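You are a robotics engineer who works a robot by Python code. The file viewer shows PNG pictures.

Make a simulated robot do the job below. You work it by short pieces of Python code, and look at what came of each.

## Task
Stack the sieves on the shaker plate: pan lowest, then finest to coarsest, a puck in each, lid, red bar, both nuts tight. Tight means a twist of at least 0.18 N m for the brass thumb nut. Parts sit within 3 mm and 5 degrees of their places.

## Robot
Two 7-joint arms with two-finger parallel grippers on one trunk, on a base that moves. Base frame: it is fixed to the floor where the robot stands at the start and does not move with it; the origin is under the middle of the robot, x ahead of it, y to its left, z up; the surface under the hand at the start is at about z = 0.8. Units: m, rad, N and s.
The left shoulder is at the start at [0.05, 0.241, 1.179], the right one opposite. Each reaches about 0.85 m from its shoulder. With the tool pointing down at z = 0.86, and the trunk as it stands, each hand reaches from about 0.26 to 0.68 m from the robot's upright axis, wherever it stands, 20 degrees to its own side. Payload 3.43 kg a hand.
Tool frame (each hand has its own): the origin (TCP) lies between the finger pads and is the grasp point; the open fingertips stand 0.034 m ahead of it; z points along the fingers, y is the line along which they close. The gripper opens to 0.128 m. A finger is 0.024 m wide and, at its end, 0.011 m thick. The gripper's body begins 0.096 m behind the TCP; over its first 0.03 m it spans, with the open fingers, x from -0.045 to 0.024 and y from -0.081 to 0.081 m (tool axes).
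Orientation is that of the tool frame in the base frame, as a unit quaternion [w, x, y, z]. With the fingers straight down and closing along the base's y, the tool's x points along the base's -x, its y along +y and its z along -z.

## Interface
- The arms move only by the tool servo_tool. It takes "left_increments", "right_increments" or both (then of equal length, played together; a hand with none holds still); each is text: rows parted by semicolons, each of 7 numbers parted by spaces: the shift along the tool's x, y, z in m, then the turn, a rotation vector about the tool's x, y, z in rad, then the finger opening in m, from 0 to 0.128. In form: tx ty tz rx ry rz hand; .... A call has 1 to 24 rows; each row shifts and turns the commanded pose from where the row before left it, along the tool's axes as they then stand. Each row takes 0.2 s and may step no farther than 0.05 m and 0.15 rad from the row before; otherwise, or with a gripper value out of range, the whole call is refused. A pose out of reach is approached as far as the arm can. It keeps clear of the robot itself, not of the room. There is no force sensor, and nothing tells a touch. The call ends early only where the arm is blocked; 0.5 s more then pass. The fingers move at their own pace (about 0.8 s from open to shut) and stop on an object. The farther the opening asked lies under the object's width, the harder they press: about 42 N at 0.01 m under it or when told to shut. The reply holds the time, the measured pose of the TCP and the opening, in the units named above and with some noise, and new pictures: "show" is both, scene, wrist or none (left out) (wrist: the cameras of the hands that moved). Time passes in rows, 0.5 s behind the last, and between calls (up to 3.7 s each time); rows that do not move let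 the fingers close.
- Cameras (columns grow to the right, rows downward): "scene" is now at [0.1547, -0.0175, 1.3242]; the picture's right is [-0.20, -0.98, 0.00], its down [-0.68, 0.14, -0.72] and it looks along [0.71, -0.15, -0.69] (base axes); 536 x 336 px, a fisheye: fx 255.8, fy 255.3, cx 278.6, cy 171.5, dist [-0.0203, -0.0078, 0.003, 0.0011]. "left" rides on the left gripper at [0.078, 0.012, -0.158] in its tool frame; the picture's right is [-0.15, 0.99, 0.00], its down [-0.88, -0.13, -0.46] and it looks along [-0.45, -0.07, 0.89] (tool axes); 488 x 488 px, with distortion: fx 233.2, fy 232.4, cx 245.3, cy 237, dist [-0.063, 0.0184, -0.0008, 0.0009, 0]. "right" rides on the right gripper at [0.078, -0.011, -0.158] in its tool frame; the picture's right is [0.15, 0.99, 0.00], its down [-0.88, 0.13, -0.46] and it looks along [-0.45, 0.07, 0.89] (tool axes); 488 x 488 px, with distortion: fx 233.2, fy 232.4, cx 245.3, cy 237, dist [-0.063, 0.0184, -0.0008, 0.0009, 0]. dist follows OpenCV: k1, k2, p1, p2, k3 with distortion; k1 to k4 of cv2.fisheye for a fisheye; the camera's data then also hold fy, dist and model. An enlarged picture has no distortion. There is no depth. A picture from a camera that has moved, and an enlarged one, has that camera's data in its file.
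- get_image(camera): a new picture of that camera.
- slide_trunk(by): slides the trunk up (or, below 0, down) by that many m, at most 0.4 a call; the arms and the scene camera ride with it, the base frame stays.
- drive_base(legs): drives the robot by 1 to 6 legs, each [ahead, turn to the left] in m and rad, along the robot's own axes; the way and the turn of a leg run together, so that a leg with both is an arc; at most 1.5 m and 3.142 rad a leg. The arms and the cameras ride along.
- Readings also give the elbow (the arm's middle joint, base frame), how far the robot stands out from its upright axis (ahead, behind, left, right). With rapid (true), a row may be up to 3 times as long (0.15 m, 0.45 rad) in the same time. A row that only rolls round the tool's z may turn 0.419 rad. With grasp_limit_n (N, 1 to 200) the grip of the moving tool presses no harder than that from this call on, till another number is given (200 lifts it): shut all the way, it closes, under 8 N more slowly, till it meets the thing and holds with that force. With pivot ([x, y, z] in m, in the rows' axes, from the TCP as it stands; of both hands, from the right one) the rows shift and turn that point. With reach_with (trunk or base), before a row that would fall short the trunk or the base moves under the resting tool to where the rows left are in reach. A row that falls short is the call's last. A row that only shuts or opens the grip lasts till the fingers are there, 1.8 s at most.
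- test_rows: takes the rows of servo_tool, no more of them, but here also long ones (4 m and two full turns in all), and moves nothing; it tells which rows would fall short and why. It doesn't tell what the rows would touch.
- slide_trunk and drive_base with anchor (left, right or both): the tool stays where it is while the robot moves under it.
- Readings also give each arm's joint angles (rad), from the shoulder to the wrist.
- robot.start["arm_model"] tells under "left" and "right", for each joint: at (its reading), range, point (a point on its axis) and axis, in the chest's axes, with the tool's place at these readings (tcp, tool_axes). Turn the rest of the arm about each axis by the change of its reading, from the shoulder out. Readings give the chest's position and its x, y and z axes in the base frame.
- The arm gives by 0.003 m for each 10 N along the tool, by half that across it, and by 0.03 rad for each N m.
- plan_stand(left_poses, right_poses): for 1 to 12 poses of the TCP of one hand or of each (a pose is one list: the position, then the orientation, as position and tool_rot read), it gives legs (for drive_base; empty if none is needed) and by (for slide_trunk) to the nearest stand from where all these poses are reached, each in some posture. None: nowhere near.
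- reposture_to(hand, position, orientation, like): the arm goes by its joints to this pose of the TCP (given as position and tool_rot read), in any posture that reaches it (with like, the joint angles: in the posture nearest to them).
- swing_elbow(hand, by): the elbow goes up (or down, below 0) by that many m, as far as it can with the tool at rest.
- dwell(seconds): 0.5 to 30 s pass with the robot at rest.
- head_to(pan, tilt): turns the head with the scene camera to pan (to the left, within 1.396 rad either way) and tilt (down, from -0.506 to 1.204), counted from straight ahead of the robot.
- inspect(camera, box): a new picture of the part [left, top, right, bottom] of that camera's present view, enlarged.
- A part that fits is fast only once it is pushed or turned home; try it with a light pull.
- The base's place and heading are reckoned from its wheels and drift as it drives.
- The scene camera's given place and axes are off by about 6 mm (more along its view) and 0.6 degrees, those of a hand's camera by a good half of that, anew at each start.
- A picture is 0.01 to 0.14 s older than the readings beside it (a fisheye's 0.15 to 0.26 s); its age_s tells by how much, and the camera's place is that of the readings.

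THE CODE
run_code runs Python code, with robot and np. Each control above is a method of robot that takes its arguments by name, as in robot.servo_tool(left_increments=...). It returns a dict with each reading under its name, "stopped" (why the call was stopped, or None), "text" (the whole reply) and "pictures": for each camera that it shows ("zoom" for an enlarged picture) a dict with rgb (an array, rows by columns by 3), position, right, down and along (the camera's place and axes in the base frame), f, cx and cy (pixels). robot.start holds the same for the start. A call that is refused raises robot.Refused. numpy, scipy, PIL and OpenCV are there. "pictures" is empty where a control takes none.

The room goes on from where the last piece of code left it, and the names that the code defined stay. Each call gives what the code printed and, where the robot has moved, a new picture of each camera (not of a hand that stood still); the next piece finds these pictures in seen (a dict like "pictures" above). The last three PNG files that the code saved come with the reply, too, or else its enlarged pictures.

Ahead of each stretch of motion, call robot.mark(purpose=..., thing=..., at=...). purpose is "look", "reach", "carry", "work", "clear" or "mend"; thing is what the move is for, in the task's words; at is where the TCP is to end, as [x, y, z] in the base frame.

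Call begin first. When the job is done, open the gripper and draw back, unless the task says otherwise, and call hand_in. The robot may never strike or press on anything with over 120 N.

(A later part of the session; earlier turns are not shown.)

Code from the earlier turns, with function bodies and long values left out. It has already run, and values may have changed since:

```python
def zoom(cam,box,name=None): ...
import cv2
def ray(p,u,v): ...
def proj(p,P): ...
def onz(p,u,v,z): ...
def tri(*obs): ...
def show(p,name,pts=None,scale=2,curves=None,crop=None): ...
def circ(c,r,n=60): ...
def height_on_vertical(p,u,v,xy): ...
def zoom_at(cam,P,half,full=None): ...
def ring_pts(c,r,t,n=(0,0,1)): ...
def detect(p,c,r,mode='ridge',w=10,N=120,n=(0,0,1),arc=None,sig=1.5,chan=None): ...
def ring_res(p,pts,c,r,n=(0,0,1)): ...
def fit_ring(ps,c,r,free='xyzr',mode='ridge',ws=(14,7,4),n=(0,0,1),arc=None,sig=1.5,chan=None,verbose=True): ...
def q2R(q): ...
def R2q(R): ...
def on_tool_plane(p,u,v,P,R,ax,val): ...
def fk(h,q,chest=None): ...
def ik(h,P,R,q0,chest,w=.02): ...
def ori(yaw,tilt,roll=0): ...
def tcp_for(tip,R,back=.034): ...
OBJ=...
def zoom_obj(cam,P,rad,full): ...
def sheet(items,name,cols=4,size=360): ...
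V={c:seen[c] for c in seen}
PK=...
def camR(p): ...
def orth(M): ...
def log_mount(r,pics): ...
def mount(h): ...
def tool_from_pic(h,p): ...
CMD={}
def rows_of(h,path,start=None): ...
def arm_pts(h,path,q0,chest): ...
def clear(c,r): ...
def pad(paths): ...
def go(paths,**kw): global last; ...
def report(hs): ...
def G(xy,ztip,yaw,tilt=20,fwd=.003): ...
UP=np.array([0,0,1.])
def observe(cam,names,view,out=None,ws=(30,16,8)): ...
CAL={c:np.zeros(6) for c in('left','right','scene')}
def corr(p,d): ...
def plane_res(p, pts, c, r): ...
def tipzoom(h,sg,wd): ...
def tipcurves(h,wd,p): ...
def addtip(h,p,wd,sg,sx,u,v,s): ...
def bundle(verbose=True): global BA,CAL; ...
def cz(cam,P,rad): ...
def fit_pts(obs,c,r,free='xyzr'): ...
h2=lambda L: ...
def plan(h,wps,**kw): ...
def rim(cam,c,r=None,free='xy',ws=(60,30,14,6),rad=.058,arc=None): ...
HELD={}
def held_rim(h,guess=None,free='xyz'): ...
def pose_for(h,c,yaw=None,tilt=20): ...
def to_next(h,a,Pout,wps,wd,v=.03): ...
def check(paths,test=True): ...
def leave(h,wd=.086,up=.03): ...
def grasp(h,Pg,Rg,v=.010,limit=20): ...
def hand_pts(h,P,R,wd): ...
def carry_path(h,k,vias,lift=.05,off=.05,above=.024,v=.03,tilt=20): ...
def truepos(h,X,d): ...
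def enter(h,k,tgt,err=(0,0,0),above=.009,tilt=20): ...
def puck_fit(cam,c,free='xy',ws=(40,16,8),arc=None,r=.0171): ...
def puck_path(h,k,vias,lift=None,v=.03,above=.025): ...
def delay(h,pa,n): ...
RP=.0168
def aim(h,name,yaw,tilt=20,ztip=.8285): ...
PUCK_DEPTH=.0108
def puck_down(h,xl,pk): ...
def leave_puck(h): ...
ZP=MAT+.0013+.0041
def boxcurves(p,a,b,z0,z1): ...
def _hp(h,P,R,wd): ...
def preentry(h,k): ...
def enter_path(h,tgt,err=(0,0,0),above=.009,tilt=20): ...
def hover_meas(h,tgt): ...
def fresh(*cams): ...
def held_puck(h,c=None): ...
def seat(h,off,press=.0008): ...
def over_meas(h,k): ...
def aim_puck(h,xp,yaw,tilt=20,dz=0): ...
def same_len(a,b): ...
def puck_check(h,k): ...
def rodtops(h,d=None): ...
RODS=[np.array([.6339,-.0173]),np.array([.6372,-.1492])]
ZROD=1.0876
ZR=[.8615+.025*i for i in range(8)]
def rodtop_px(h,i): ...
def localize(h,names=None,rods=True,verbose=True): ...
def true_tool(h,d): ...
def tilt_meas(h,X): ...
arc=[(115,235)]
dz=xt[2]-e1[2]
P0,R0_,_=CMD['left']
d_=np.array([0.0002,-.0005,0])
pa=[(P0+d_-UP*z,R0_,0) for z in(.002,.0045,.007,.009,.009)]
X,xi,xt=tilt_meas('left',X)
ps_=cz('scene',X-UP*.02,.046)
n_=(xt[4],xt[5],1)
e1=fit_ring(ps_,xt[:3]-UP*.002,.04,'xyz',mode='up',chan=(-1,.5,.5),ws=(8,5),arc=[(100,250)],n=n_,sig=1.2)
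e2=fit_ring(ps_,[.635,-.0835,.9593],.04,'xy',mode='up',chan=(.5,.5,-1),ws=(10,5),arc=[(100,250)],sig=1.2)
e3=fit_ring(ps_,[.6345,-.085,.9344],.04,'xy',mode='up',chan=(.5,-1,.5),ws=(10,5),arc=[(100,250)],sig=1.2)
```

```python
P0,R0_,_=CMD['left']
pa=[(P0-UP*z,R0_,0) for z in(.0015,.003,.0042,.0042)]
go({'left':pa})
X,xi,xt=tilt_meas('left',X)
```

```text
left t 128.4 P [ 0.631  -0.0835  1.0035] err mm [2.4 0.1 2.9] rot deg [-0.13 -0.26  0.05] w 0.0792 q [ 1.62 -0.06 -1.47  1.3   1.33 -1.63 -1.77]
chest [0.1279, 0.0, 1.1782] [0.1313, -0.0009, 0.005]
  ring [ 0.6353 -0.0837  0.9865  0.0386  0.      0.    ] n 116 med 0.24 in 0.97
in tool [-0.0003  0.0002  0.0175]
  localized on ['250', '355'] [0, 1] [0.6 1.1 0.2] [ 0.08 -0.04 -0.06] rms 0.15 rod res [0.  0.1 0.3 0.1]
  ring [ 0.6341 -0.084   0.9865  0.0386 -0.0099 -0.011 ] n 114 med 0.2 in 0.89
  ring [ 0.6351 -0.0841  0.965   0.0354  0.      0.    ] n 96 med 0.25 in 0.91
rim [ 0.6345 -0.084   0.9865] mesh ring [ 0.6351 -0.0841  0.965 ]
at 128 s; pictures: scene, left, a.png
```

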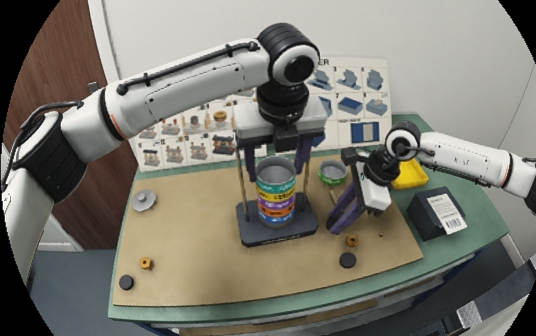

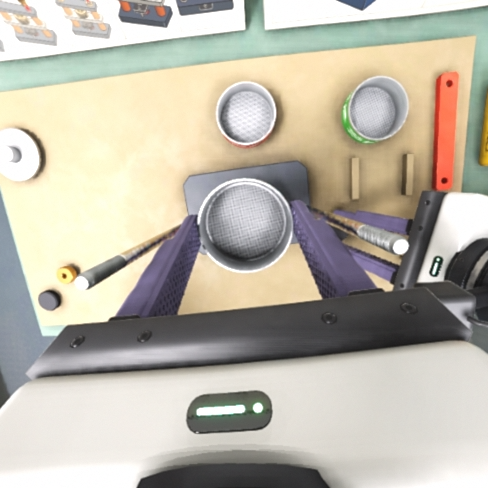

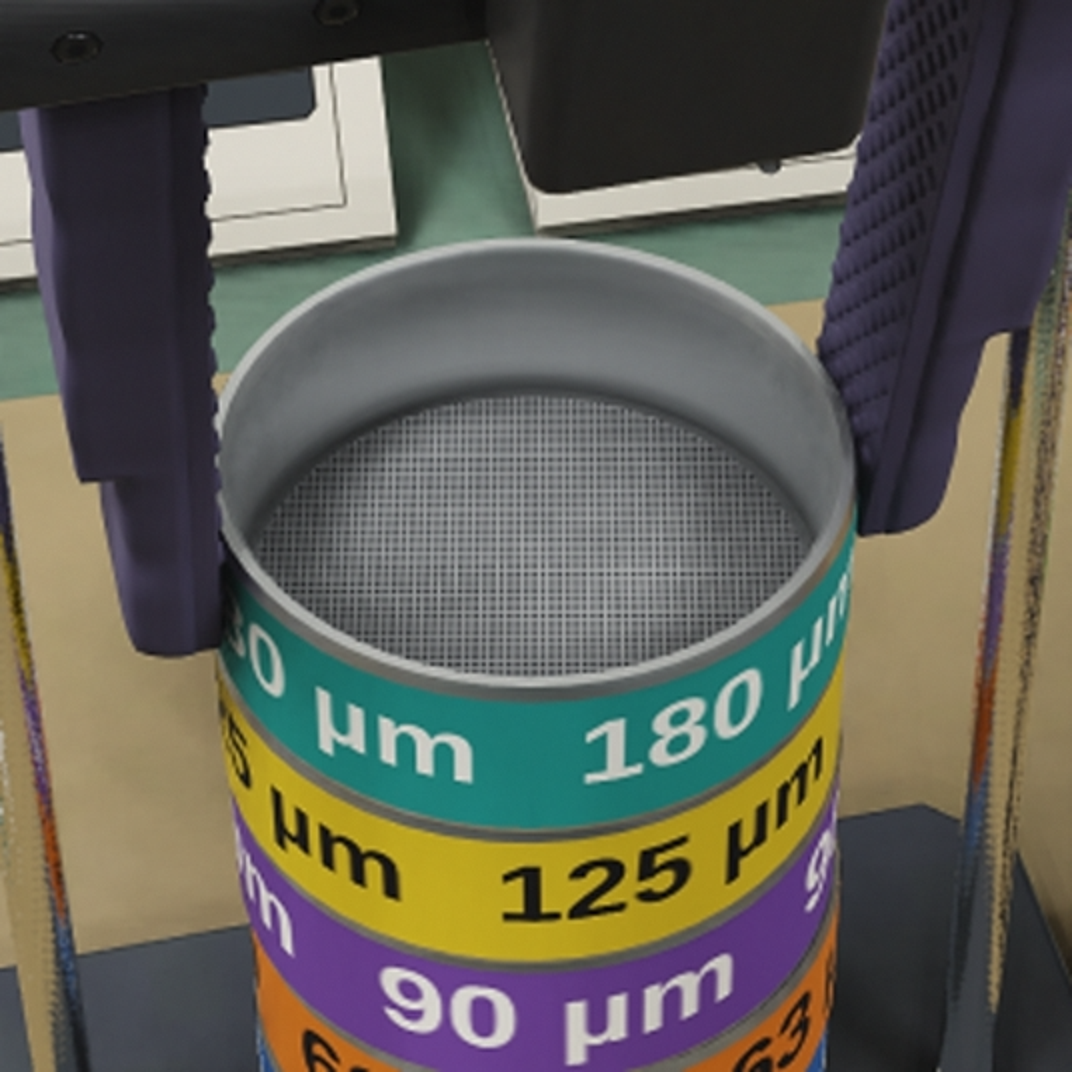

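```python
STACK_TOP=ZR[5];STK=np.array([.6346,-.0840])
Pg,Rg=G(PK['L1'],ZP,-25,fwd=.0045)
a,Po=leave('left',wd=.0845)
pl=to_next('left',a,Po,[(np.array([.53,.09,1.01]),ori(-12,20,180)),(Pg+UP*.065+[0,-.02,0],Rg),(Pg+UP*.035,Rg)],.058,v=.033)
robot.mark(purpose='clear',thing='180 µm sieve',at=list(map(float,Po)))
go({'left':pl[:5]})
pr=puck_path('right',5,[([.545,-.225,.99],ori(35,20,180))],lift=.03)
paths={'left':pl[5:],'right':delay('right',pr,2)+[pr[-1]]}
ok=check(paths)
xl,p=rim('left',[*STK,ZR[5]],free='xyz',ws=(16,8));print(truepos('left',xl,localize('left')).round(4))
```

```text
left t 130.1 P [ 0.6115 -0.0857  1.0333] err mm [ 0.9 -1.5  2.7] rot deg [-0.17 -0.36  0.15] w 0.084 q [ 1.67 -0.06 -1.42  1.35  1.36 -1.69 -1.73]
chest [0.128, -0.0001, 1.1781] [0.1313, -0.0009, 0.005]
left 17 rows; rods mm [22, 50, 68, 70, 77, 77, 84, 98, 119, 141, 166, 191, 215, 239, 261, 277, 283, 283, 283, 283, 283, 283] stack 139 q [ 1.27  1.45 -1.54  2.34  1.19 -1.1  -2.61] ikerr 0.0
right 22 rows; rods mm [46, 46, 46, 48, 52, 60, 72, 86, 89, 83, 73, 68, 69, 64, 53, 48, 44, 36, 31, 26, 25, 25] stack 78 q [ 1.68  0.49 -1.44  1.82 -1.77  1.63  1.27] ikerr 0.0
hand-hand 0.032 0
every row is in reach
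  ring [ 0.6332 -0.0848  0.9868  0.0386  0.      0.    ] n 112 med 0.01 in 1.0
  localized on ['250', '355'] [0, 1] [-0.9 -1.4  0.2] [ 0.01 -0.08  0.03] rms 0.17 rod res [-0.2 -0.1  0.1  0. ]
[ 0.6347 -0.0838  0.9863]
at 130 s; pictures: scene, left, 501_zoom.png, 502_zoom.png, 503_zoom.png
```

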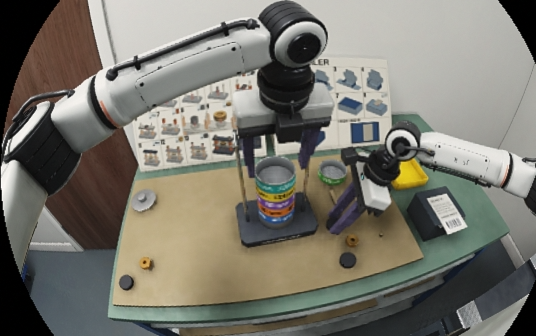

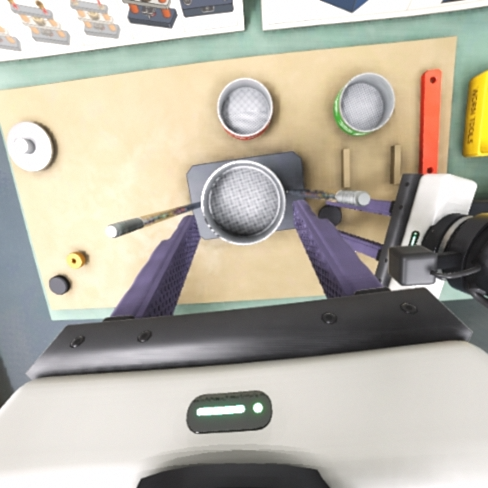

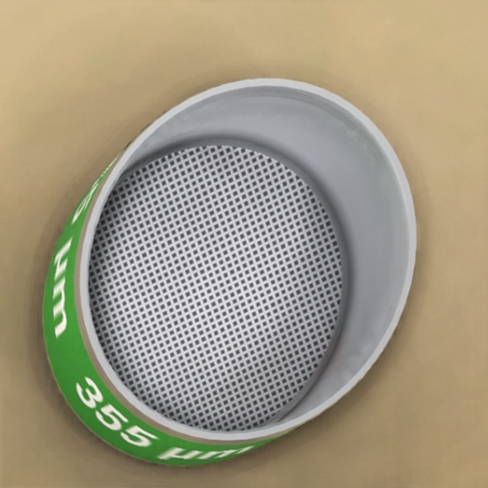

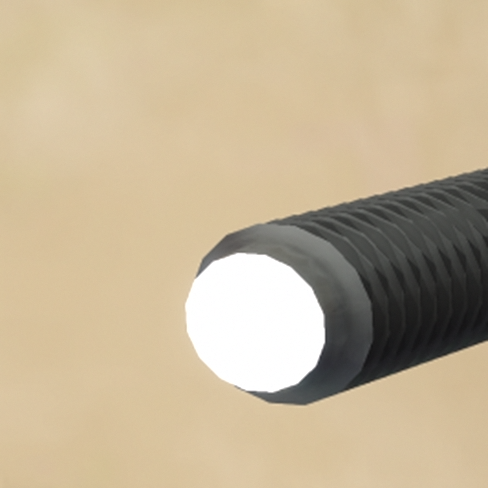

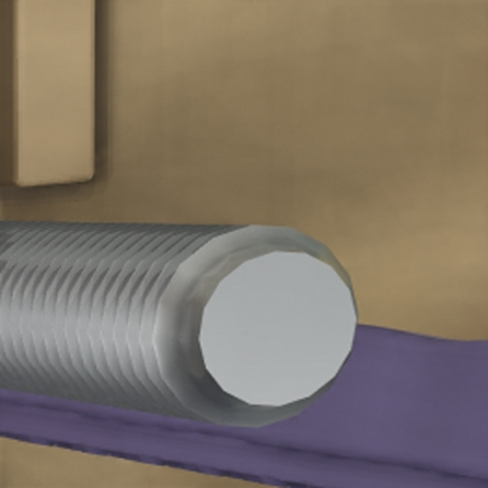

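```python
robot.mark(purpose='carry',thing='puck',at=list(map(float,pose_for('right',[*STK,ZR[5]-PUCK_DEPTH])[0])))
go(paths)
xl,pk=over_meas('right',5)
xp,p=puck_fit('left',PK['L1'],r=RP);show(p,'b.png',curves=[circ(xp[:3],RP)],scale=1)
Pg2,Rg=aim_puck('left',xp,-25,dz=.0008)
assert np.linalg.norm(Pg2-Pg)<.005 and np.linalg.norm((pk-xl[:3])[:2])<.004
xl2=xl.copy();xl2[2]+=.0007
pl,pr=same_len(plan('left',[(Pg2,Rg,.058)],v=.007),puck_down('right',xl2,pk))
pl+=[pl[-1],(Pg2,Rg,0.)];pr+=[pr[-1],(pr[-1][0],pr[-1][1],.0415)]
go({'left':pl,'right':pr},grasp_limit_n=20)
puck_check('right',5);held_puck('left')
```

```text
left t 134.6 P [0.5077 0.2893 0.8885] err mm [ 3.6 -1.7  0.7] rot deg [-0.19 -0.36  0.18] w 0.0579 q [ 1.23  1.44 -1.5   2.34  1.18 -1.1  -2.61]
right t 134.6 P [ 0.6254 -0.0833  1.0381] err mm [-0.9  1.4 -0.4] rot deg [ 0.04 -0.1   0.1 ] w 0.0363 q [ 1.67  0.5  -1.43  1.83 -1.78  1.63  1.27]
chest [0.1301, -0.0003, 1.1796] [0.1313, -0.0009, 0.005]
  ring [ 0.6336 -0.0816  0.9855  0.0386  0.      0.    ] n 85 med 0.04 in 0.98
puck [ 0.6337 -0.0825  1.0111] off mm [ 0.1 -0.9 25.6]
  ring [0.5111 0.2897 0.8258 0.0168 0.     0.    ] n 120 med 0.5 in 1.0
left t 138.4 P [0.5034 0.2932 0.8532] err mm [ 0.9 -0.5 -0.5] rot deg [-0.19 -0.3   0.1 ] w 0.0364 q [ 1.15  1.43 -1.55  2.3   1.07 -1.01 -2.59]
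right t 138.4 P [ 0.625  -0.0835  1.0046] err mm [-1.3  0.3  1.8] rot deg [ 0.14 -0.19  0.06] w 0.0413 q [ 1.61  0.51 -1.47  1.85 -1.84  1.58  1.3 ]
chest [0.1301, -0.0003, 1.1796] [0.1313, -0.0009, 0.005]
  ring [ 0.6328 -0.0824  0.9868  0.0386  0.      0.    ] n 89 med 0.04 in 0.98
  ring [ 0.6331 -0.0823  0.976   0.0168  0.      0.    ] n 120 med 0.01 in 1.0
puck vs rim mm [  0.3   0.  -10.7]
  ring [0.5104 0.2896 0.8262 0.0168 0.     0.    ] n 101 med 0.02 in 0.99
puck in tool [-0.002   0.0003  0.0281]
at 138 s; pictures: scene, right, left, b.png, a.png
```

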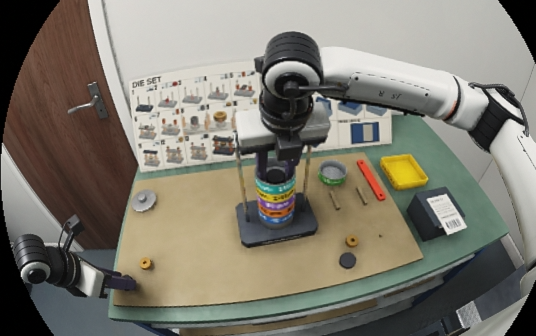

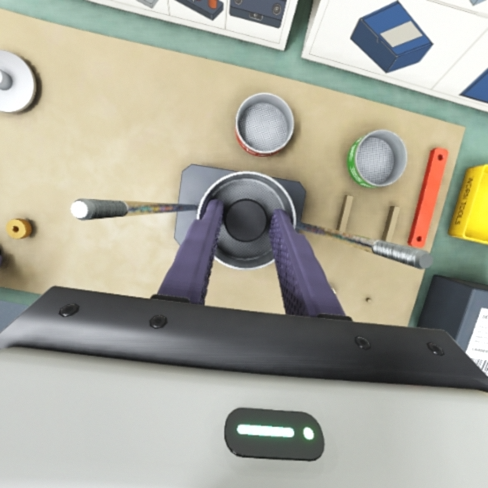

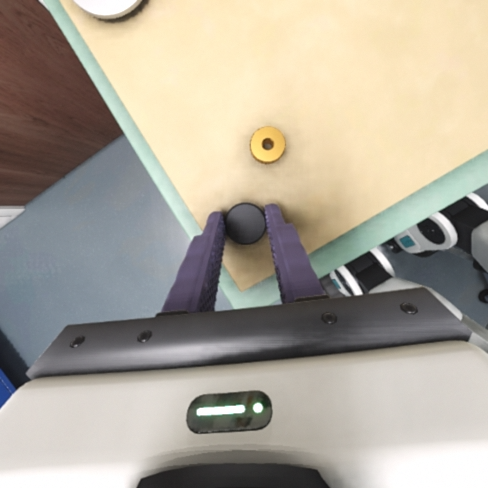

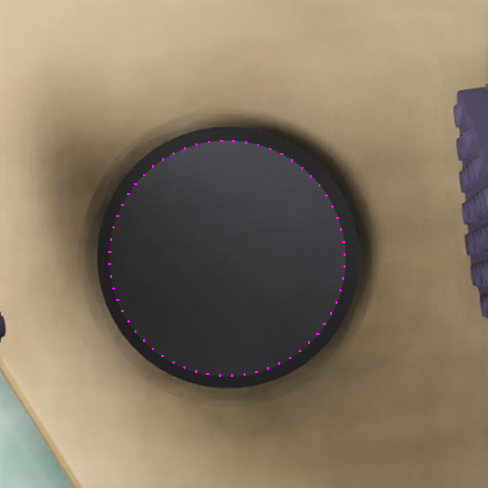

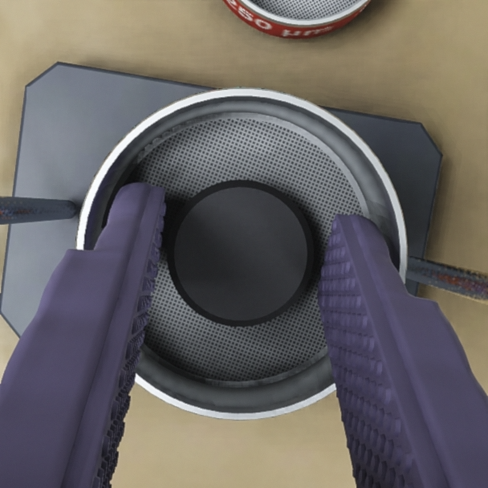

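```python
pe=cz('right',[.70,-.09,.835],.085)
show(pe,'a.png',curves=[np.linspace([x,-.17,.836],[x-.005,0,.836],30) for x in(.69,.70)]+[circ(OBJ['250'],.04)])
Pg,Rg=G(OBJ['250'],.830,86,tilt=30)
a,Po=leave_puck('right')
pr=to_next('right',a,Po,[(np.array([.555,-.22,1.04]),ori(30,22,180)),(np.array([.65,-.28,.99]),ori(65,27,180)),(np.array([.75,-.22,.935]),Rg),(Pg+UP*.038,Rg)],.096,v=.035)
robot.mark(purpose='clear',thing='puck',at=list(map(float,Po)))
go({'right':pr[:4]})
pl=plan('left',[(CMD['left'][0]+UP*.04,CMD['left'][1],0),(np.array([.535,.19,1.0]),ori(-20,20,180),0)],v=.022)
paths={'left':pl,'right':pr[4:]+[pr[-1]]};check(paths)
```

```text
right t 139.5 P [ 0.6257 -0.0823  1.0347] err mm [-0.6  1.5 -0.1] rot deg [ 0.16 -0.16  0.27] w 0.0413 q [ 1.66  0.5  -1.43  1.83 -1.79  1.63  1.28]
chest [0.13, -0.0002, 1.1796] [0.1313, -0.0009, 0.005]
left 10 rows; rods mm [287, 284, 275, 260, 246, 233, 221, 208, 196, 191, 191, 191, 191, 191, 191, 191, 191, 191, 191, 191, 191] stack 236 q [ 1.5   1.03 -1.33  2.31  1.39 -1.52 -2.22] ikerr 0.0
right 21 rows; rods mm [30, 49, 66, 63, 68, 83, 80, 76, 71, 70, 75, 76, 67, 59, 59, 57, 53, 39, 32, 34, 34] stack 28 q [ 1.35  0.34 -1.34  0.77 -1.35  1.3  -1.16] ikerr 0.0
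hand-hand 0.252 2
every row is in reach
at 140 s; pictures: scene, right, a.png
```

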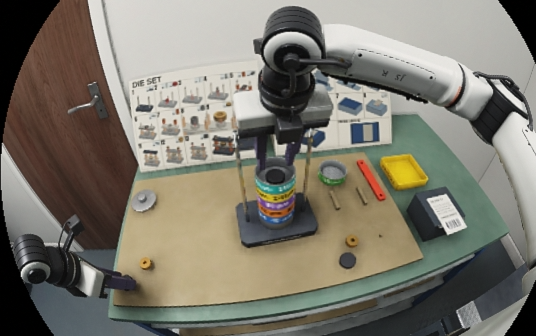

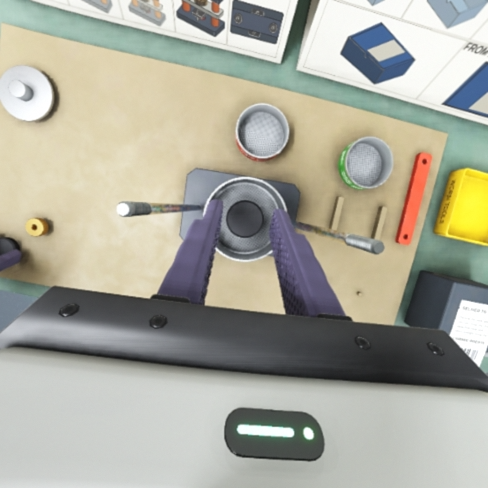

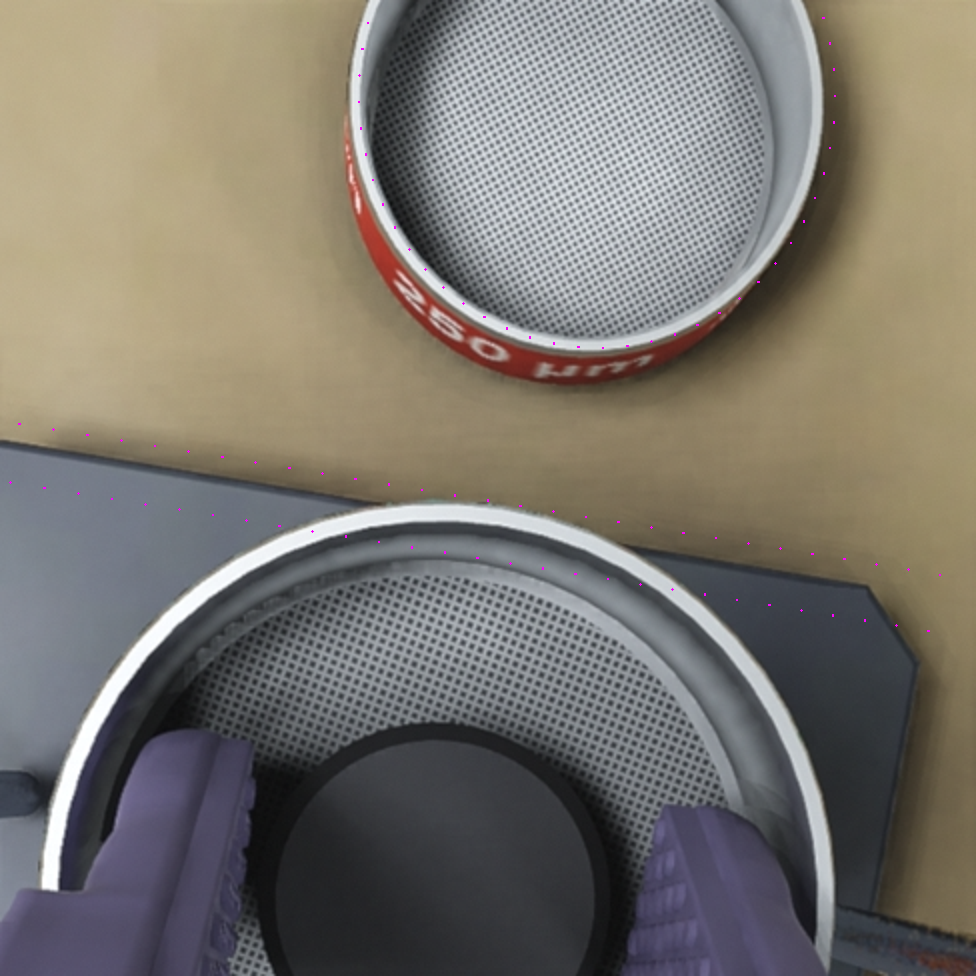

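```python
pr=to_next('right',[tuple(CMD['right'])],Po,[(np.array([.555,-.22,1.04]),ori(30,22,180)),(np.array([.65,-.28,.99]),ori(65,27,180)),(np.array([.75,-.22,.935]),Rg),(Pg+UP*.038,Rg)],.096,v=.031)[1:]
paths={'left':pl,'right':pr+[pr[-1]]};print(len(pr))
robot.mark(purpose='reach',thing='250 µm sieve',at=list(map(float,Pg)))
go(paths)
Pg2,Rg=aim('right','250',86,tilt=30,ztip=.830);print(Pg2-Pg)
check({'right':plan('right',[(Pg2,Rg,.096)],v=.007)})
```

```text
22
left t 144.4 P [0.5355 0.1902 0.9981] err mm [ 0.5  0.2 -1.9] rot deg [-0.07  0.01 -0.02] w 0.0362 q [ 1.52  1.02 -1.35  2.3   1.39 -1.51 -2.22]
right t 144.4 P [ 0.7623 -0.1083  0.8948] err mm [-0.4 -0.6 -2.6] rot deg [-0.1  -0.15  0.01] w 0.0955 q [ 1.35  0.35 -1.35  0.78 -1.35  1.3  -1.16]
chest [0.1294, -0.0002, 1.1799] [0.1313, -0.0009, 0.005]
  ring [ 0.7646 -0.095   0.8451  0.0386  0.      0.    ] n 120 med 0.01 in 1.0
[ 0.00123074 -0.00092309  0.        ]
right 7 rows; rods mm [34, 34, 34, 34, 34, 35, 35] stack 27 q [ 1.3   0.3  -1.35  0.68 -1.35  1.26 -1.24] ikerr 0.0
hand-hand 0.303 0
every row is in reach
at 144 s; pictures: scene, right, left, 525_zoom.png
```

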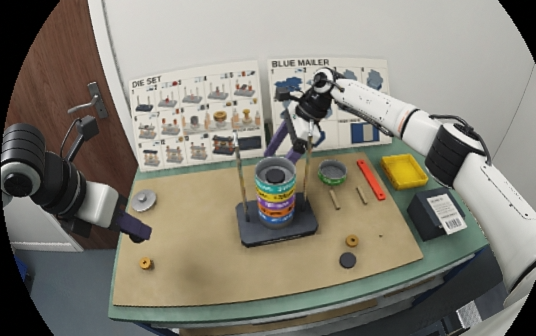

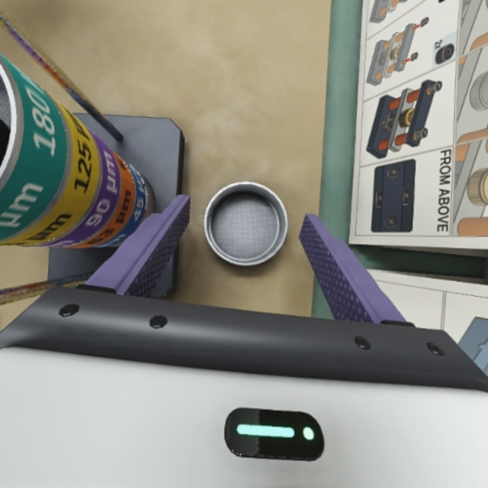

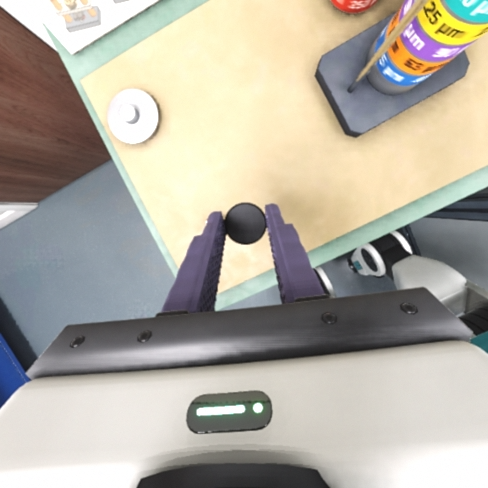

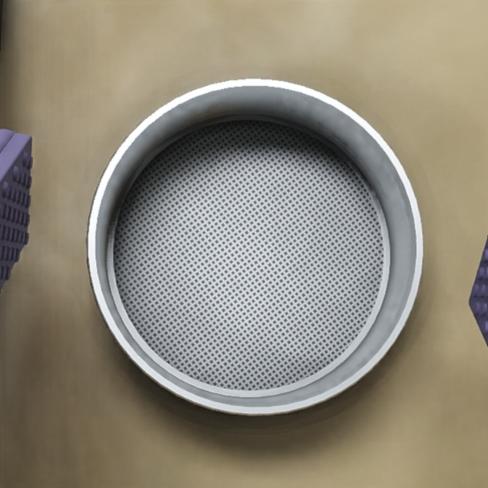

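```python
grasp('right',Pg2+UP*.0015,Rg,v=.007)
x,p=held_rim('right',np.array([.005,0,.019]))
ONMAT=['355']
pr=carry_path('right',6,[([.75,-.22,.95],Rg),([.655,-.28,1.01],ori(62,30,180)),([.55,-.21,1.05],ori(25,30,180))],lift=.045,tilt=30,v=.032)
ok=check({'right':pr})
```

```text
right t 147.8 P [ 0.7618 -0.1078  0.8607] err mm [-2.1  0.8 -0.2] rot deg [ 0.02 -0.08 -0.03] w 0.0802 q [ 1.3   0.32 -1.35  0.71 -1.35  1.26 -1.23]
chest [0.1294, -0.0001, 1.1799] [0.1313, -0.0009, 0.005]
  ring [ 0.7623 -0.0939  0.845   0.0386  0.      0.    ] n 120 med 0.02 in 1.0
in tool [ 0.0042 -0.0005  0.0206]
right 22 rows; rods mm [35, 34, 37, 53, 64, 66, 64, 64, 68, 69, 61, 49, 43, 42, 43, 41, 42, 51, 50, 42, 38, 38] stack 10 q [ 1.66  0.55 -1.38  2.17 -1.91  1.72  1.52] ikerr 0.0
hand-hand 0.123 20
every row is in reach
at 148 s; pictures: scene, right, 530_zoom.png
```

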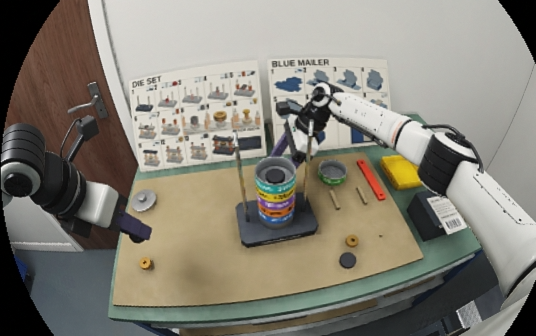

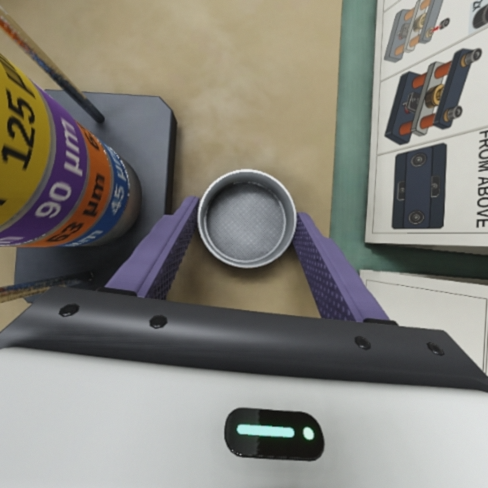

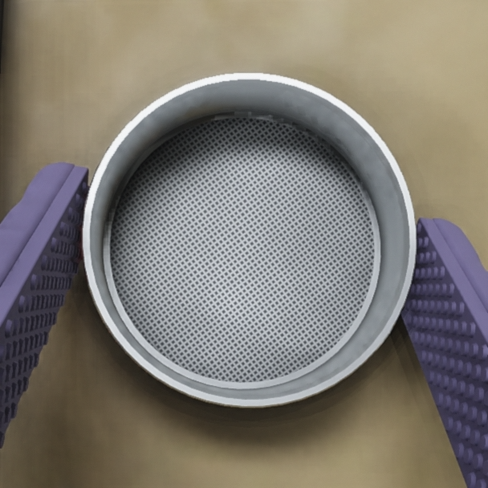

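```python
robot.mark(purpose='carry',thing='250 µm sieve',at=list(map(float,pose_for('right',[*STK,ZR[6]],tilt=30)[0])))
go({'right':pr})
L=preentry('right',6)
P,R=tool_from_pic('right',V['right'])
X,xi,xt=tilt_meas('right',P+R@HELD['right'])
```

```text
right t 152.6 P [ 0.5709 -0.0871  1.0513] err mm [ 0.2 -0.6 -0. ] rot deg [-0.17  0.02  0.57] w 0.0801 q [ 1.67  0.56 -1.41  2.17 -1.9   1.69  1.52]
chest [0.1289, -0.0, 1.1815] [0.1312, -0.0009, 0.005]
  ring [ 0.5849 -0.0861  1.0351  0.0386  0.      0.    ] n 102 med 0.18 in 0.99
in tool [ 0.0041 -0.0005  0.021 ]
  ring [ 0.6332 -0.0835  0.9863  0.0386  0.      0.    ] n 64 med 0.02 in 1.0
   rod 1 not found 4.28
  localized on ['355'] [0] [ 0.6 -1.1 -0.1] [-0.03 -0.04  0.08] rms 0.19 rod res [-0.2  0.1]
lower true [ 0.6342 -0.0838  0.9864] held true [ 0.586  -0.0863  1.0352]
  ring [ 0.5849 -0.0861  1.0351  0.0386  0.      0.    ] n 102 med 0.15 in 0.98
in tool [ 0.0041 -0.0004  0.021 ]
   rod 1 not found 4.59
  localized on ['355'] [0] [ 0.6 -1.1 -0.1] [-0.03 -0.04  0.08] rms 0.19 rod res [-0.2  0.1]
  ring [ 0.5823 -0.0867  1.0388  0.0386 -0.0052  0.0608] n 76 med 0.53 in 0.71
  ring [ 0.5856 -0.0864  1.0137  0.0354  0.      0.    ] n 103 med 0.33 in 0.82
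rim [ 0.586  -0.0863  1.0352] mesh ring [ 0.5856 -0.0864  1.0137]
at 153 s; pictures: scene, right, a.png
```

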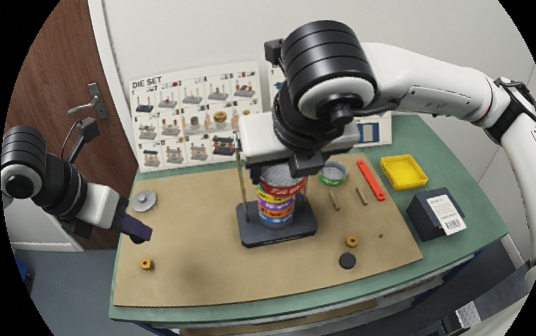

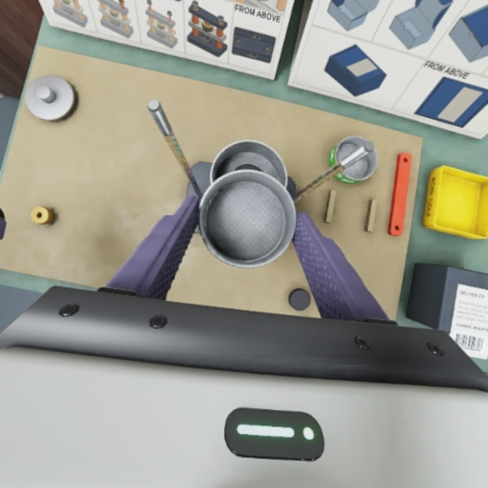

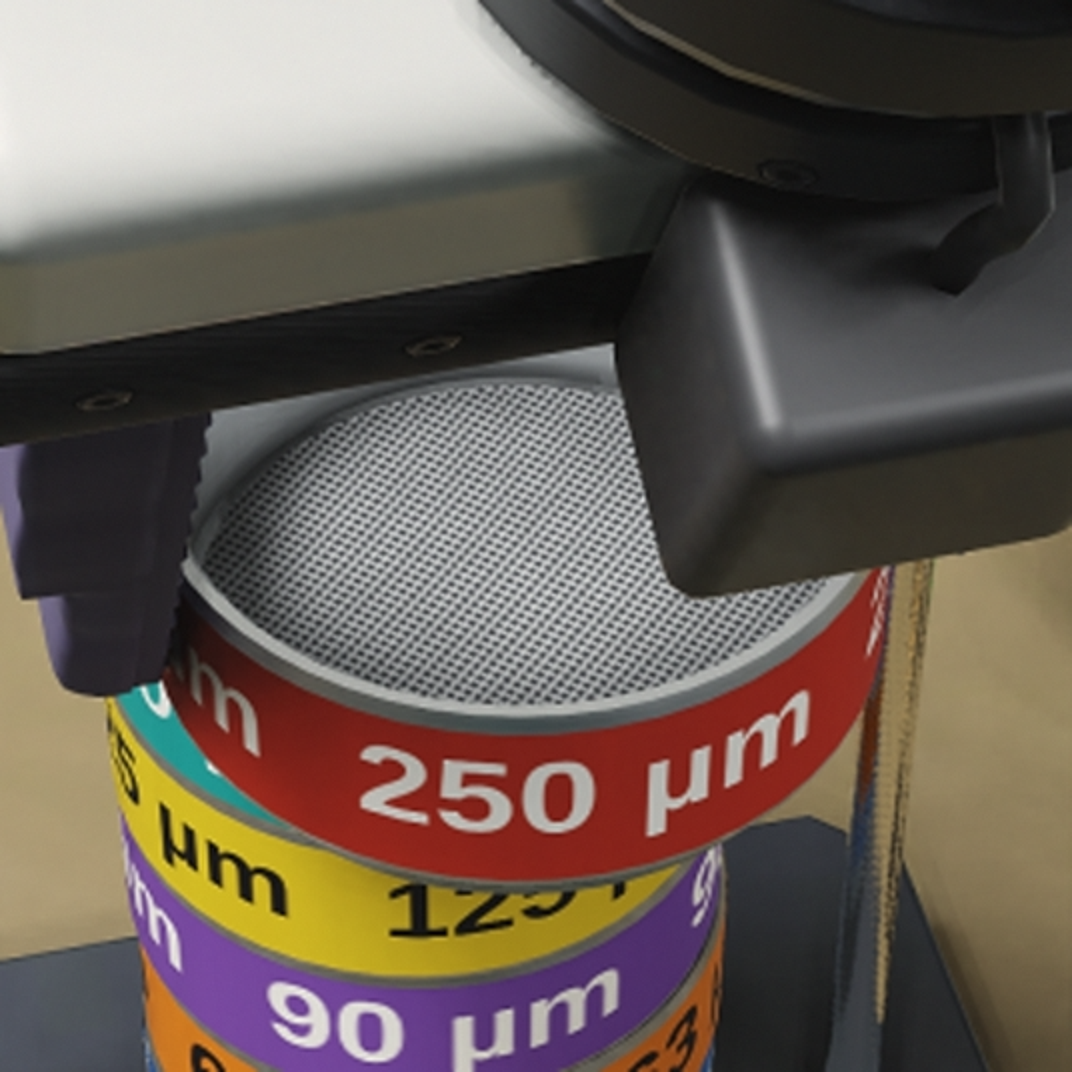

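```python
def rodtop_px(h,i):
    full=corr(V[h],CAL[h]);c=np.array([*RODS[i],ZROD]);q=proj(full,c)[0]
    if not(12<q[0]<476 and 12<q[1]<300): return None
    p=cz(h,c,.008);u,v=proj(p,c)[0]
    im=cv2.GaussianBlur(p['rgb'],(0,0),1.2);ar=cv2.contourArea(proj(p,circ(c,.003,24)).astype(np.float32))
    for tol,fl in((2,0),(1,0),(9,cv2.FLOODFILL_FIXED_RANGE),(5,cv2.FLOODFILL_FIXED_RANGE)):
        m=np.zeros((im.shape[0]+2,im.shape[1]+2),np.uint8)
        cv2.floodFill(im.copy(),m,(int(u),int(v)),0,(tol,)*3,(tol,)*3,4|fl|cv2.FLOODFILL_MASK_ONLY|(255<<8))
        m=cv2.morphologyEx(m[1:-1,1:-1],cv2.MORPH_CLOSE,np.ones((7,7),np.uint8));m=cv2.morphologyEx(m,cv2.MORPH_OPEN,np.ones((15,15),np.uint8))>0;ys,xs=np.nonzero(m)
        if .78<len(xs)/ar<1.12: return p,np.array([xs.mean(),ys.mean()])
    print('   rod',i,'not found');return None
tgt=np.array([.6345,-.0838,ZR[6]-.0001])
go({'right':enter_path('right',tgt,(.0005,0,0),above=.011,tilt=30)})
P,R=tool_from_pic('right',V['right'])
X,xi,xt=tilt_meas('right',P+R@HELD['right'])
def skirt_off(X,xi,tgt):
    b=X+(xi[:3]-X)*1.3;o=np.array([b[0]-tgt[0],b[1]-tgt[1],X[2]-tgt[2]]);print('skirt off mm',(o*1e3).round(1));return o
off=skirt_off(X,xi,tgt)
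ps_=cz('scene',X-UP*.02,.05)
e1=fit_ring(ps_,X-UP*.002,.04,'xy',mode='up',chan=(1,-.5,-.5),ws=(10,5),arc=[(115,235)],sig=1.2)
e2=fit_ring(ps_,[*STK,.9843],.04,'xy',mode='up',chan=(-1,.5,.5),ws=(10,5),arc=[(115,235)],sig=1.2)
```

```text
right t 154.5 P [ 0.619  -0.0835  1.038 ] err mm [-0.9  1.1 -0.6] rot deg [-0.19  0.05  0.11] w 0.0801 q [ 1.64  0.54 -1.44  2.   -1.97  1.62  1.4 ]
chest [0.1289, -0.0, 1.1815] [0.1313, -0.0009, 0.005]
  ring [ 0.6329 -0.0827  1.0217  0.0386  0.      0.    ] n 102 med 0.15 in 1.0
in tool [ 0.0039 -0.0004  0.021 ]
  localized on ['355'] [0, 1] [ 1.7 -1.2 -0.4] [ 0.02 -0.07  0.19] rms 0.33 rod res [-0.6 -0.   0.4  0.2]
  ring [ 0.6415 -0.0864  1.0138  0.0386  0.0319  0.0305] n 62 med 0.33 in 0.81
  ring [ 0.6341 -0.084   1.0008  0.0354  0.      0.    ] n 107 med 0.37 in 0.81
rim [ 0.6344 -0.084   1.0223] mesh ring [ 0.6341 -0.084   1.0008]
skirt off mm [-0.5 -0.2 10.9]
  ring [ 0.634  -0.084   1.0203  0.04    0.      0.    ] n 39 med 0.01 in 1.0
  ring [ 0.6339 -0.0836  0.9843  0.04    0.      0.    ] n 40 med 0.03 in 1.0
at 154 s; pictures: scene, right, a.png
```

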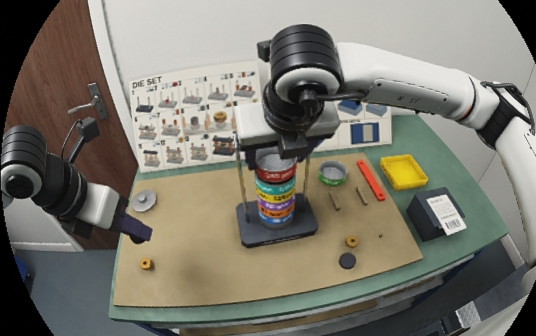

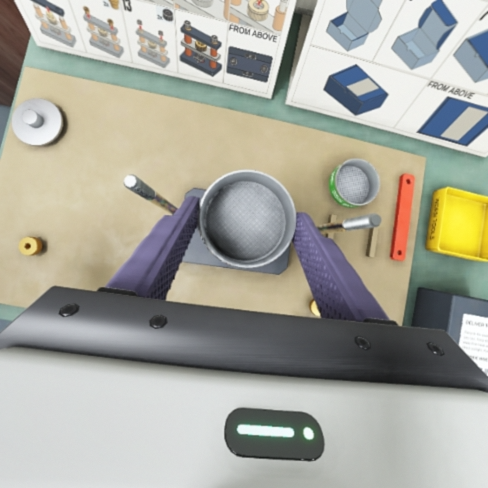

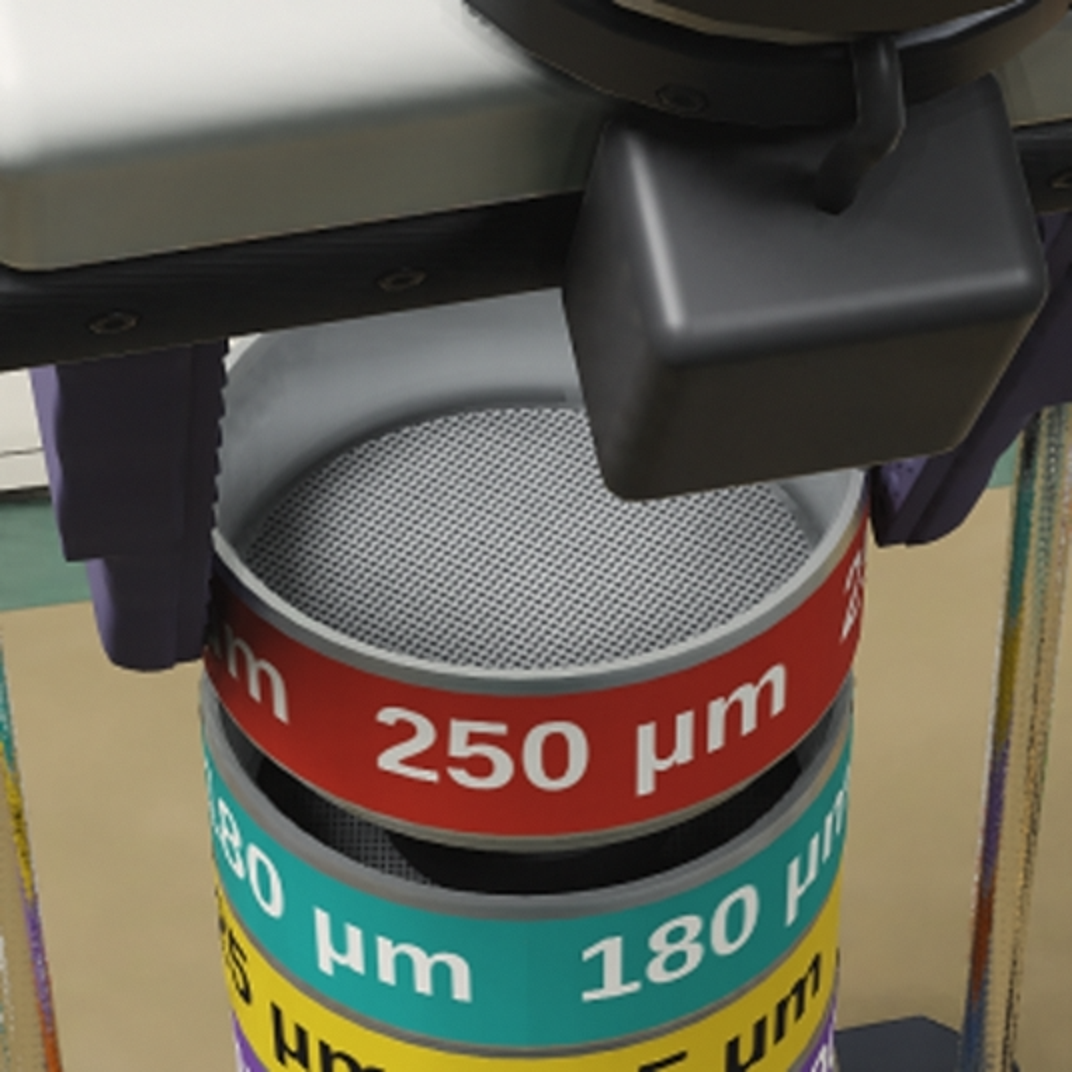

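```python
def seat2(h,off,tgt):
    P0,R0_,_=CMD[h];d_=-np.array([off[0],off[1],0]);z1=off[2]-.0035
    go({h:[(P0+d_-UP*z1*f,R0_,0) for f in(.3,.65,1,1)]})
    x,p=held_rim(h);d=localize(h);X=truepos(h,x,d)
    xi=fit_ring(corr(p,d),X-UP*.0215,.0354,'xy',ws=(14,8,4),sig=2.2)
    o=skirt_off(X,xi,tgt)
    if o[2]>.0052 or np.linalg.norm(xi[:2]-X[:2])>.0009:
        fresh('scene');show(cz('scene',X-UP*.02,.05),'a.png');print('HOLD');return X
    P0=CMD[h][0];z2=o[2]+.0004
    go({h:[(P0-UP*z2*f,R0_,0) for f in(.5,1,1)]})
    x,p=held_rim(h);d=localize(h);X=truepos(h,x,d);print('held true',X.round(4))
    fresh('scene');show(cz('scene',X-UP*.02,.05),'a.png');return X
X=seat2('right',np.array([-.0003,-.0003,off[2]]),tgt)
```

```text
right t 155.3 P [ 0.619  -0.0842  1.0307] err mm [-1.3  0.2 -0.4] rot deg [0.02 0.03 0.  ] w 0.0801 q [ 1.62  0.54 -1.45  2.01 -1.98  1.61  1.4 ]
chest [0.129, -0.0, 1.1815] [0.1313, -0.0009, 0.005]
  ring [ 0.6328 -0.0833  1.0145  0.0386  0.      0.    ] n 102 med 0.14 in 1.0
in tool [ 0.0039 -0.0005  0.021 ]
  localized on ['355'] [0, 1] [ 1.4 -1.4 -0.7] [0.03 0.06 0.11] rms 0.28 rod res [-0.3 -0.   0.2  0.1]
  ring [ 0.6342 -0.0846  0.9939  0.0354  0.      0.    ] n 106 med 0.35 in 0.85
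skirt off mm [-0.3 -0.8  4. ]
right t 156.0 P [ 0.6197 -0.084   1.0268] err mm [-0.6  0.4 -0. ] rot deg [-0.09 -0.1  -0.07] w 0.0801 q [ 1.62  0.54 -1.45  2.01 -2.    1.61  1.41]
chest [0.1289, -0.0, 1.1815] [0.1313, -0.0009, 0.005]
  ring [ 0.6336 -0.0831  1.0106  0.0386  0.      0.    ] n 102 med 0.11 in 1.0
in tool [ 0.0039 -0.0005  0.021 ]
  localized on ['355'] [0, 1] [ 1.5 -0.7 -0.5] [-0.05 -0.02  0.1 ] rms 0.24 rod res [-0.2 -0.   0.1  0.2]
held true [ 0.6344 -0.0844  1.0113]
at 156 s; pictures: scene, right, a.png
```

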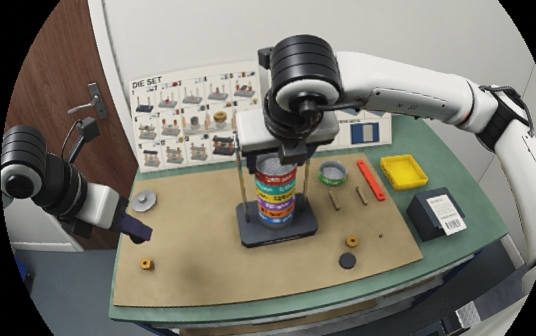

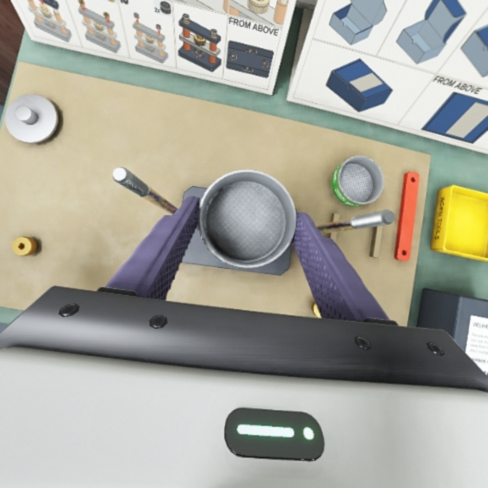

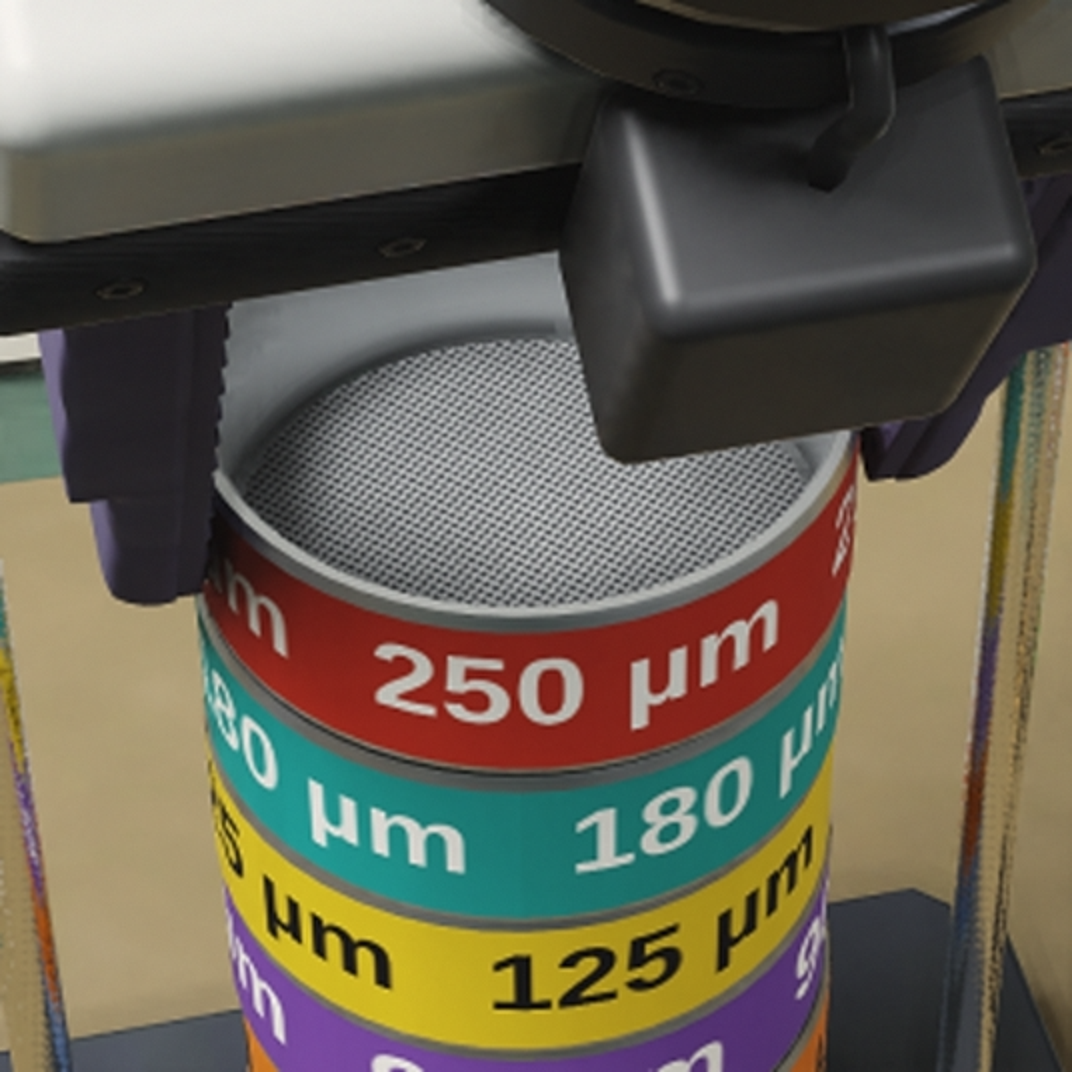

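```python
STACK_TOP=ZR[6];STK=np.array([.6344,-.0842])
Pg,Rg=G(OBJ['355'],.8285,30)
a,Po=leave('right',wd=.087)
pr=to_next('right',a,Po,[(np.array([.555,-.22,1.045]),ori(18,24,180)),(np.array([.66,-.29,.97]),Rg),(Pg+UP*.038,Rg)],.112,v=.033)
robot.mark(purpose='clear',thing='250 µm sieve',at=list(map(float,Po)))
go({'right':pr[:5]})
xl,p=rim('right',[*STK,ZR[6]],free='xyz',ws=(16,8));print(truepos('right',xl,localize('right')).round(4))
fresh('scene','left');show(cz('scene',[*STK,.99],.05),'a.png');held_puck('left')
pl=puck_path('left',6,[([.53,.06,1.05],None)])
paths={'left':delay('left',pl,4)+[pl[-1]],'right':pr[5:]};ok=check(paths)
```

```text
right t 158.0 P [ 0.6013 -0.0848  1.0544] err mm [-1.   0.1 -2.4] rot deg [-0.04 -0.11 -0.05] w 0.0873 q [ 1.67  0.54 -1.4   2.05 -1.92  1.67  1.44]
chest [0.1288, -0.0, 1.1815] [0.1313, -0.0009, 0.005]
  ring [ 0.6326 -0.0831  1.0099  0.0386  0.      0.    ] n 114 med 0.22 in 0.91
   rod 1 not found
  localized on ['355'] [0] [ 1.  -1.6 -0.7] [-0.01  0.13  0.13] rms 0.32 rod res [-0.2 -0. ]
[ 0.6344 -0.0843  1.0108]
  ring [0.5426 0.1874 0.971  0.0168 0.     0.    ] n 115 med 0.02 in 0.98
puck in tool [-0.0021  0.0003  0.0281]
left 22 rows; rods mm [191, 191, 191, 191, 178, 155, 133, 113, 95, 81, 74, 76, 72, 65, 55, 49, 44, 37, 32, 27, 25, 25] stack 132 q [ 1.74 -0.06 -1.44  1.34  1.36 -1.68 -1.73] ikerr 0.0
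right 16 rows; rods mm [23, 51, 65, 70, 80, 78, 69, 58, 49, 49, 58, 65, 66, 64, 67, 70, 70, 70, 70, 70, 70, 70] stack 92 q [ 1.35  0.79 -1.41  1.33 -1.72  1.19  0.01] ikerr 0.0
hand-hand 0.091 20
every row is in reach
at 158 s; pictures: scene, right, a.png
```

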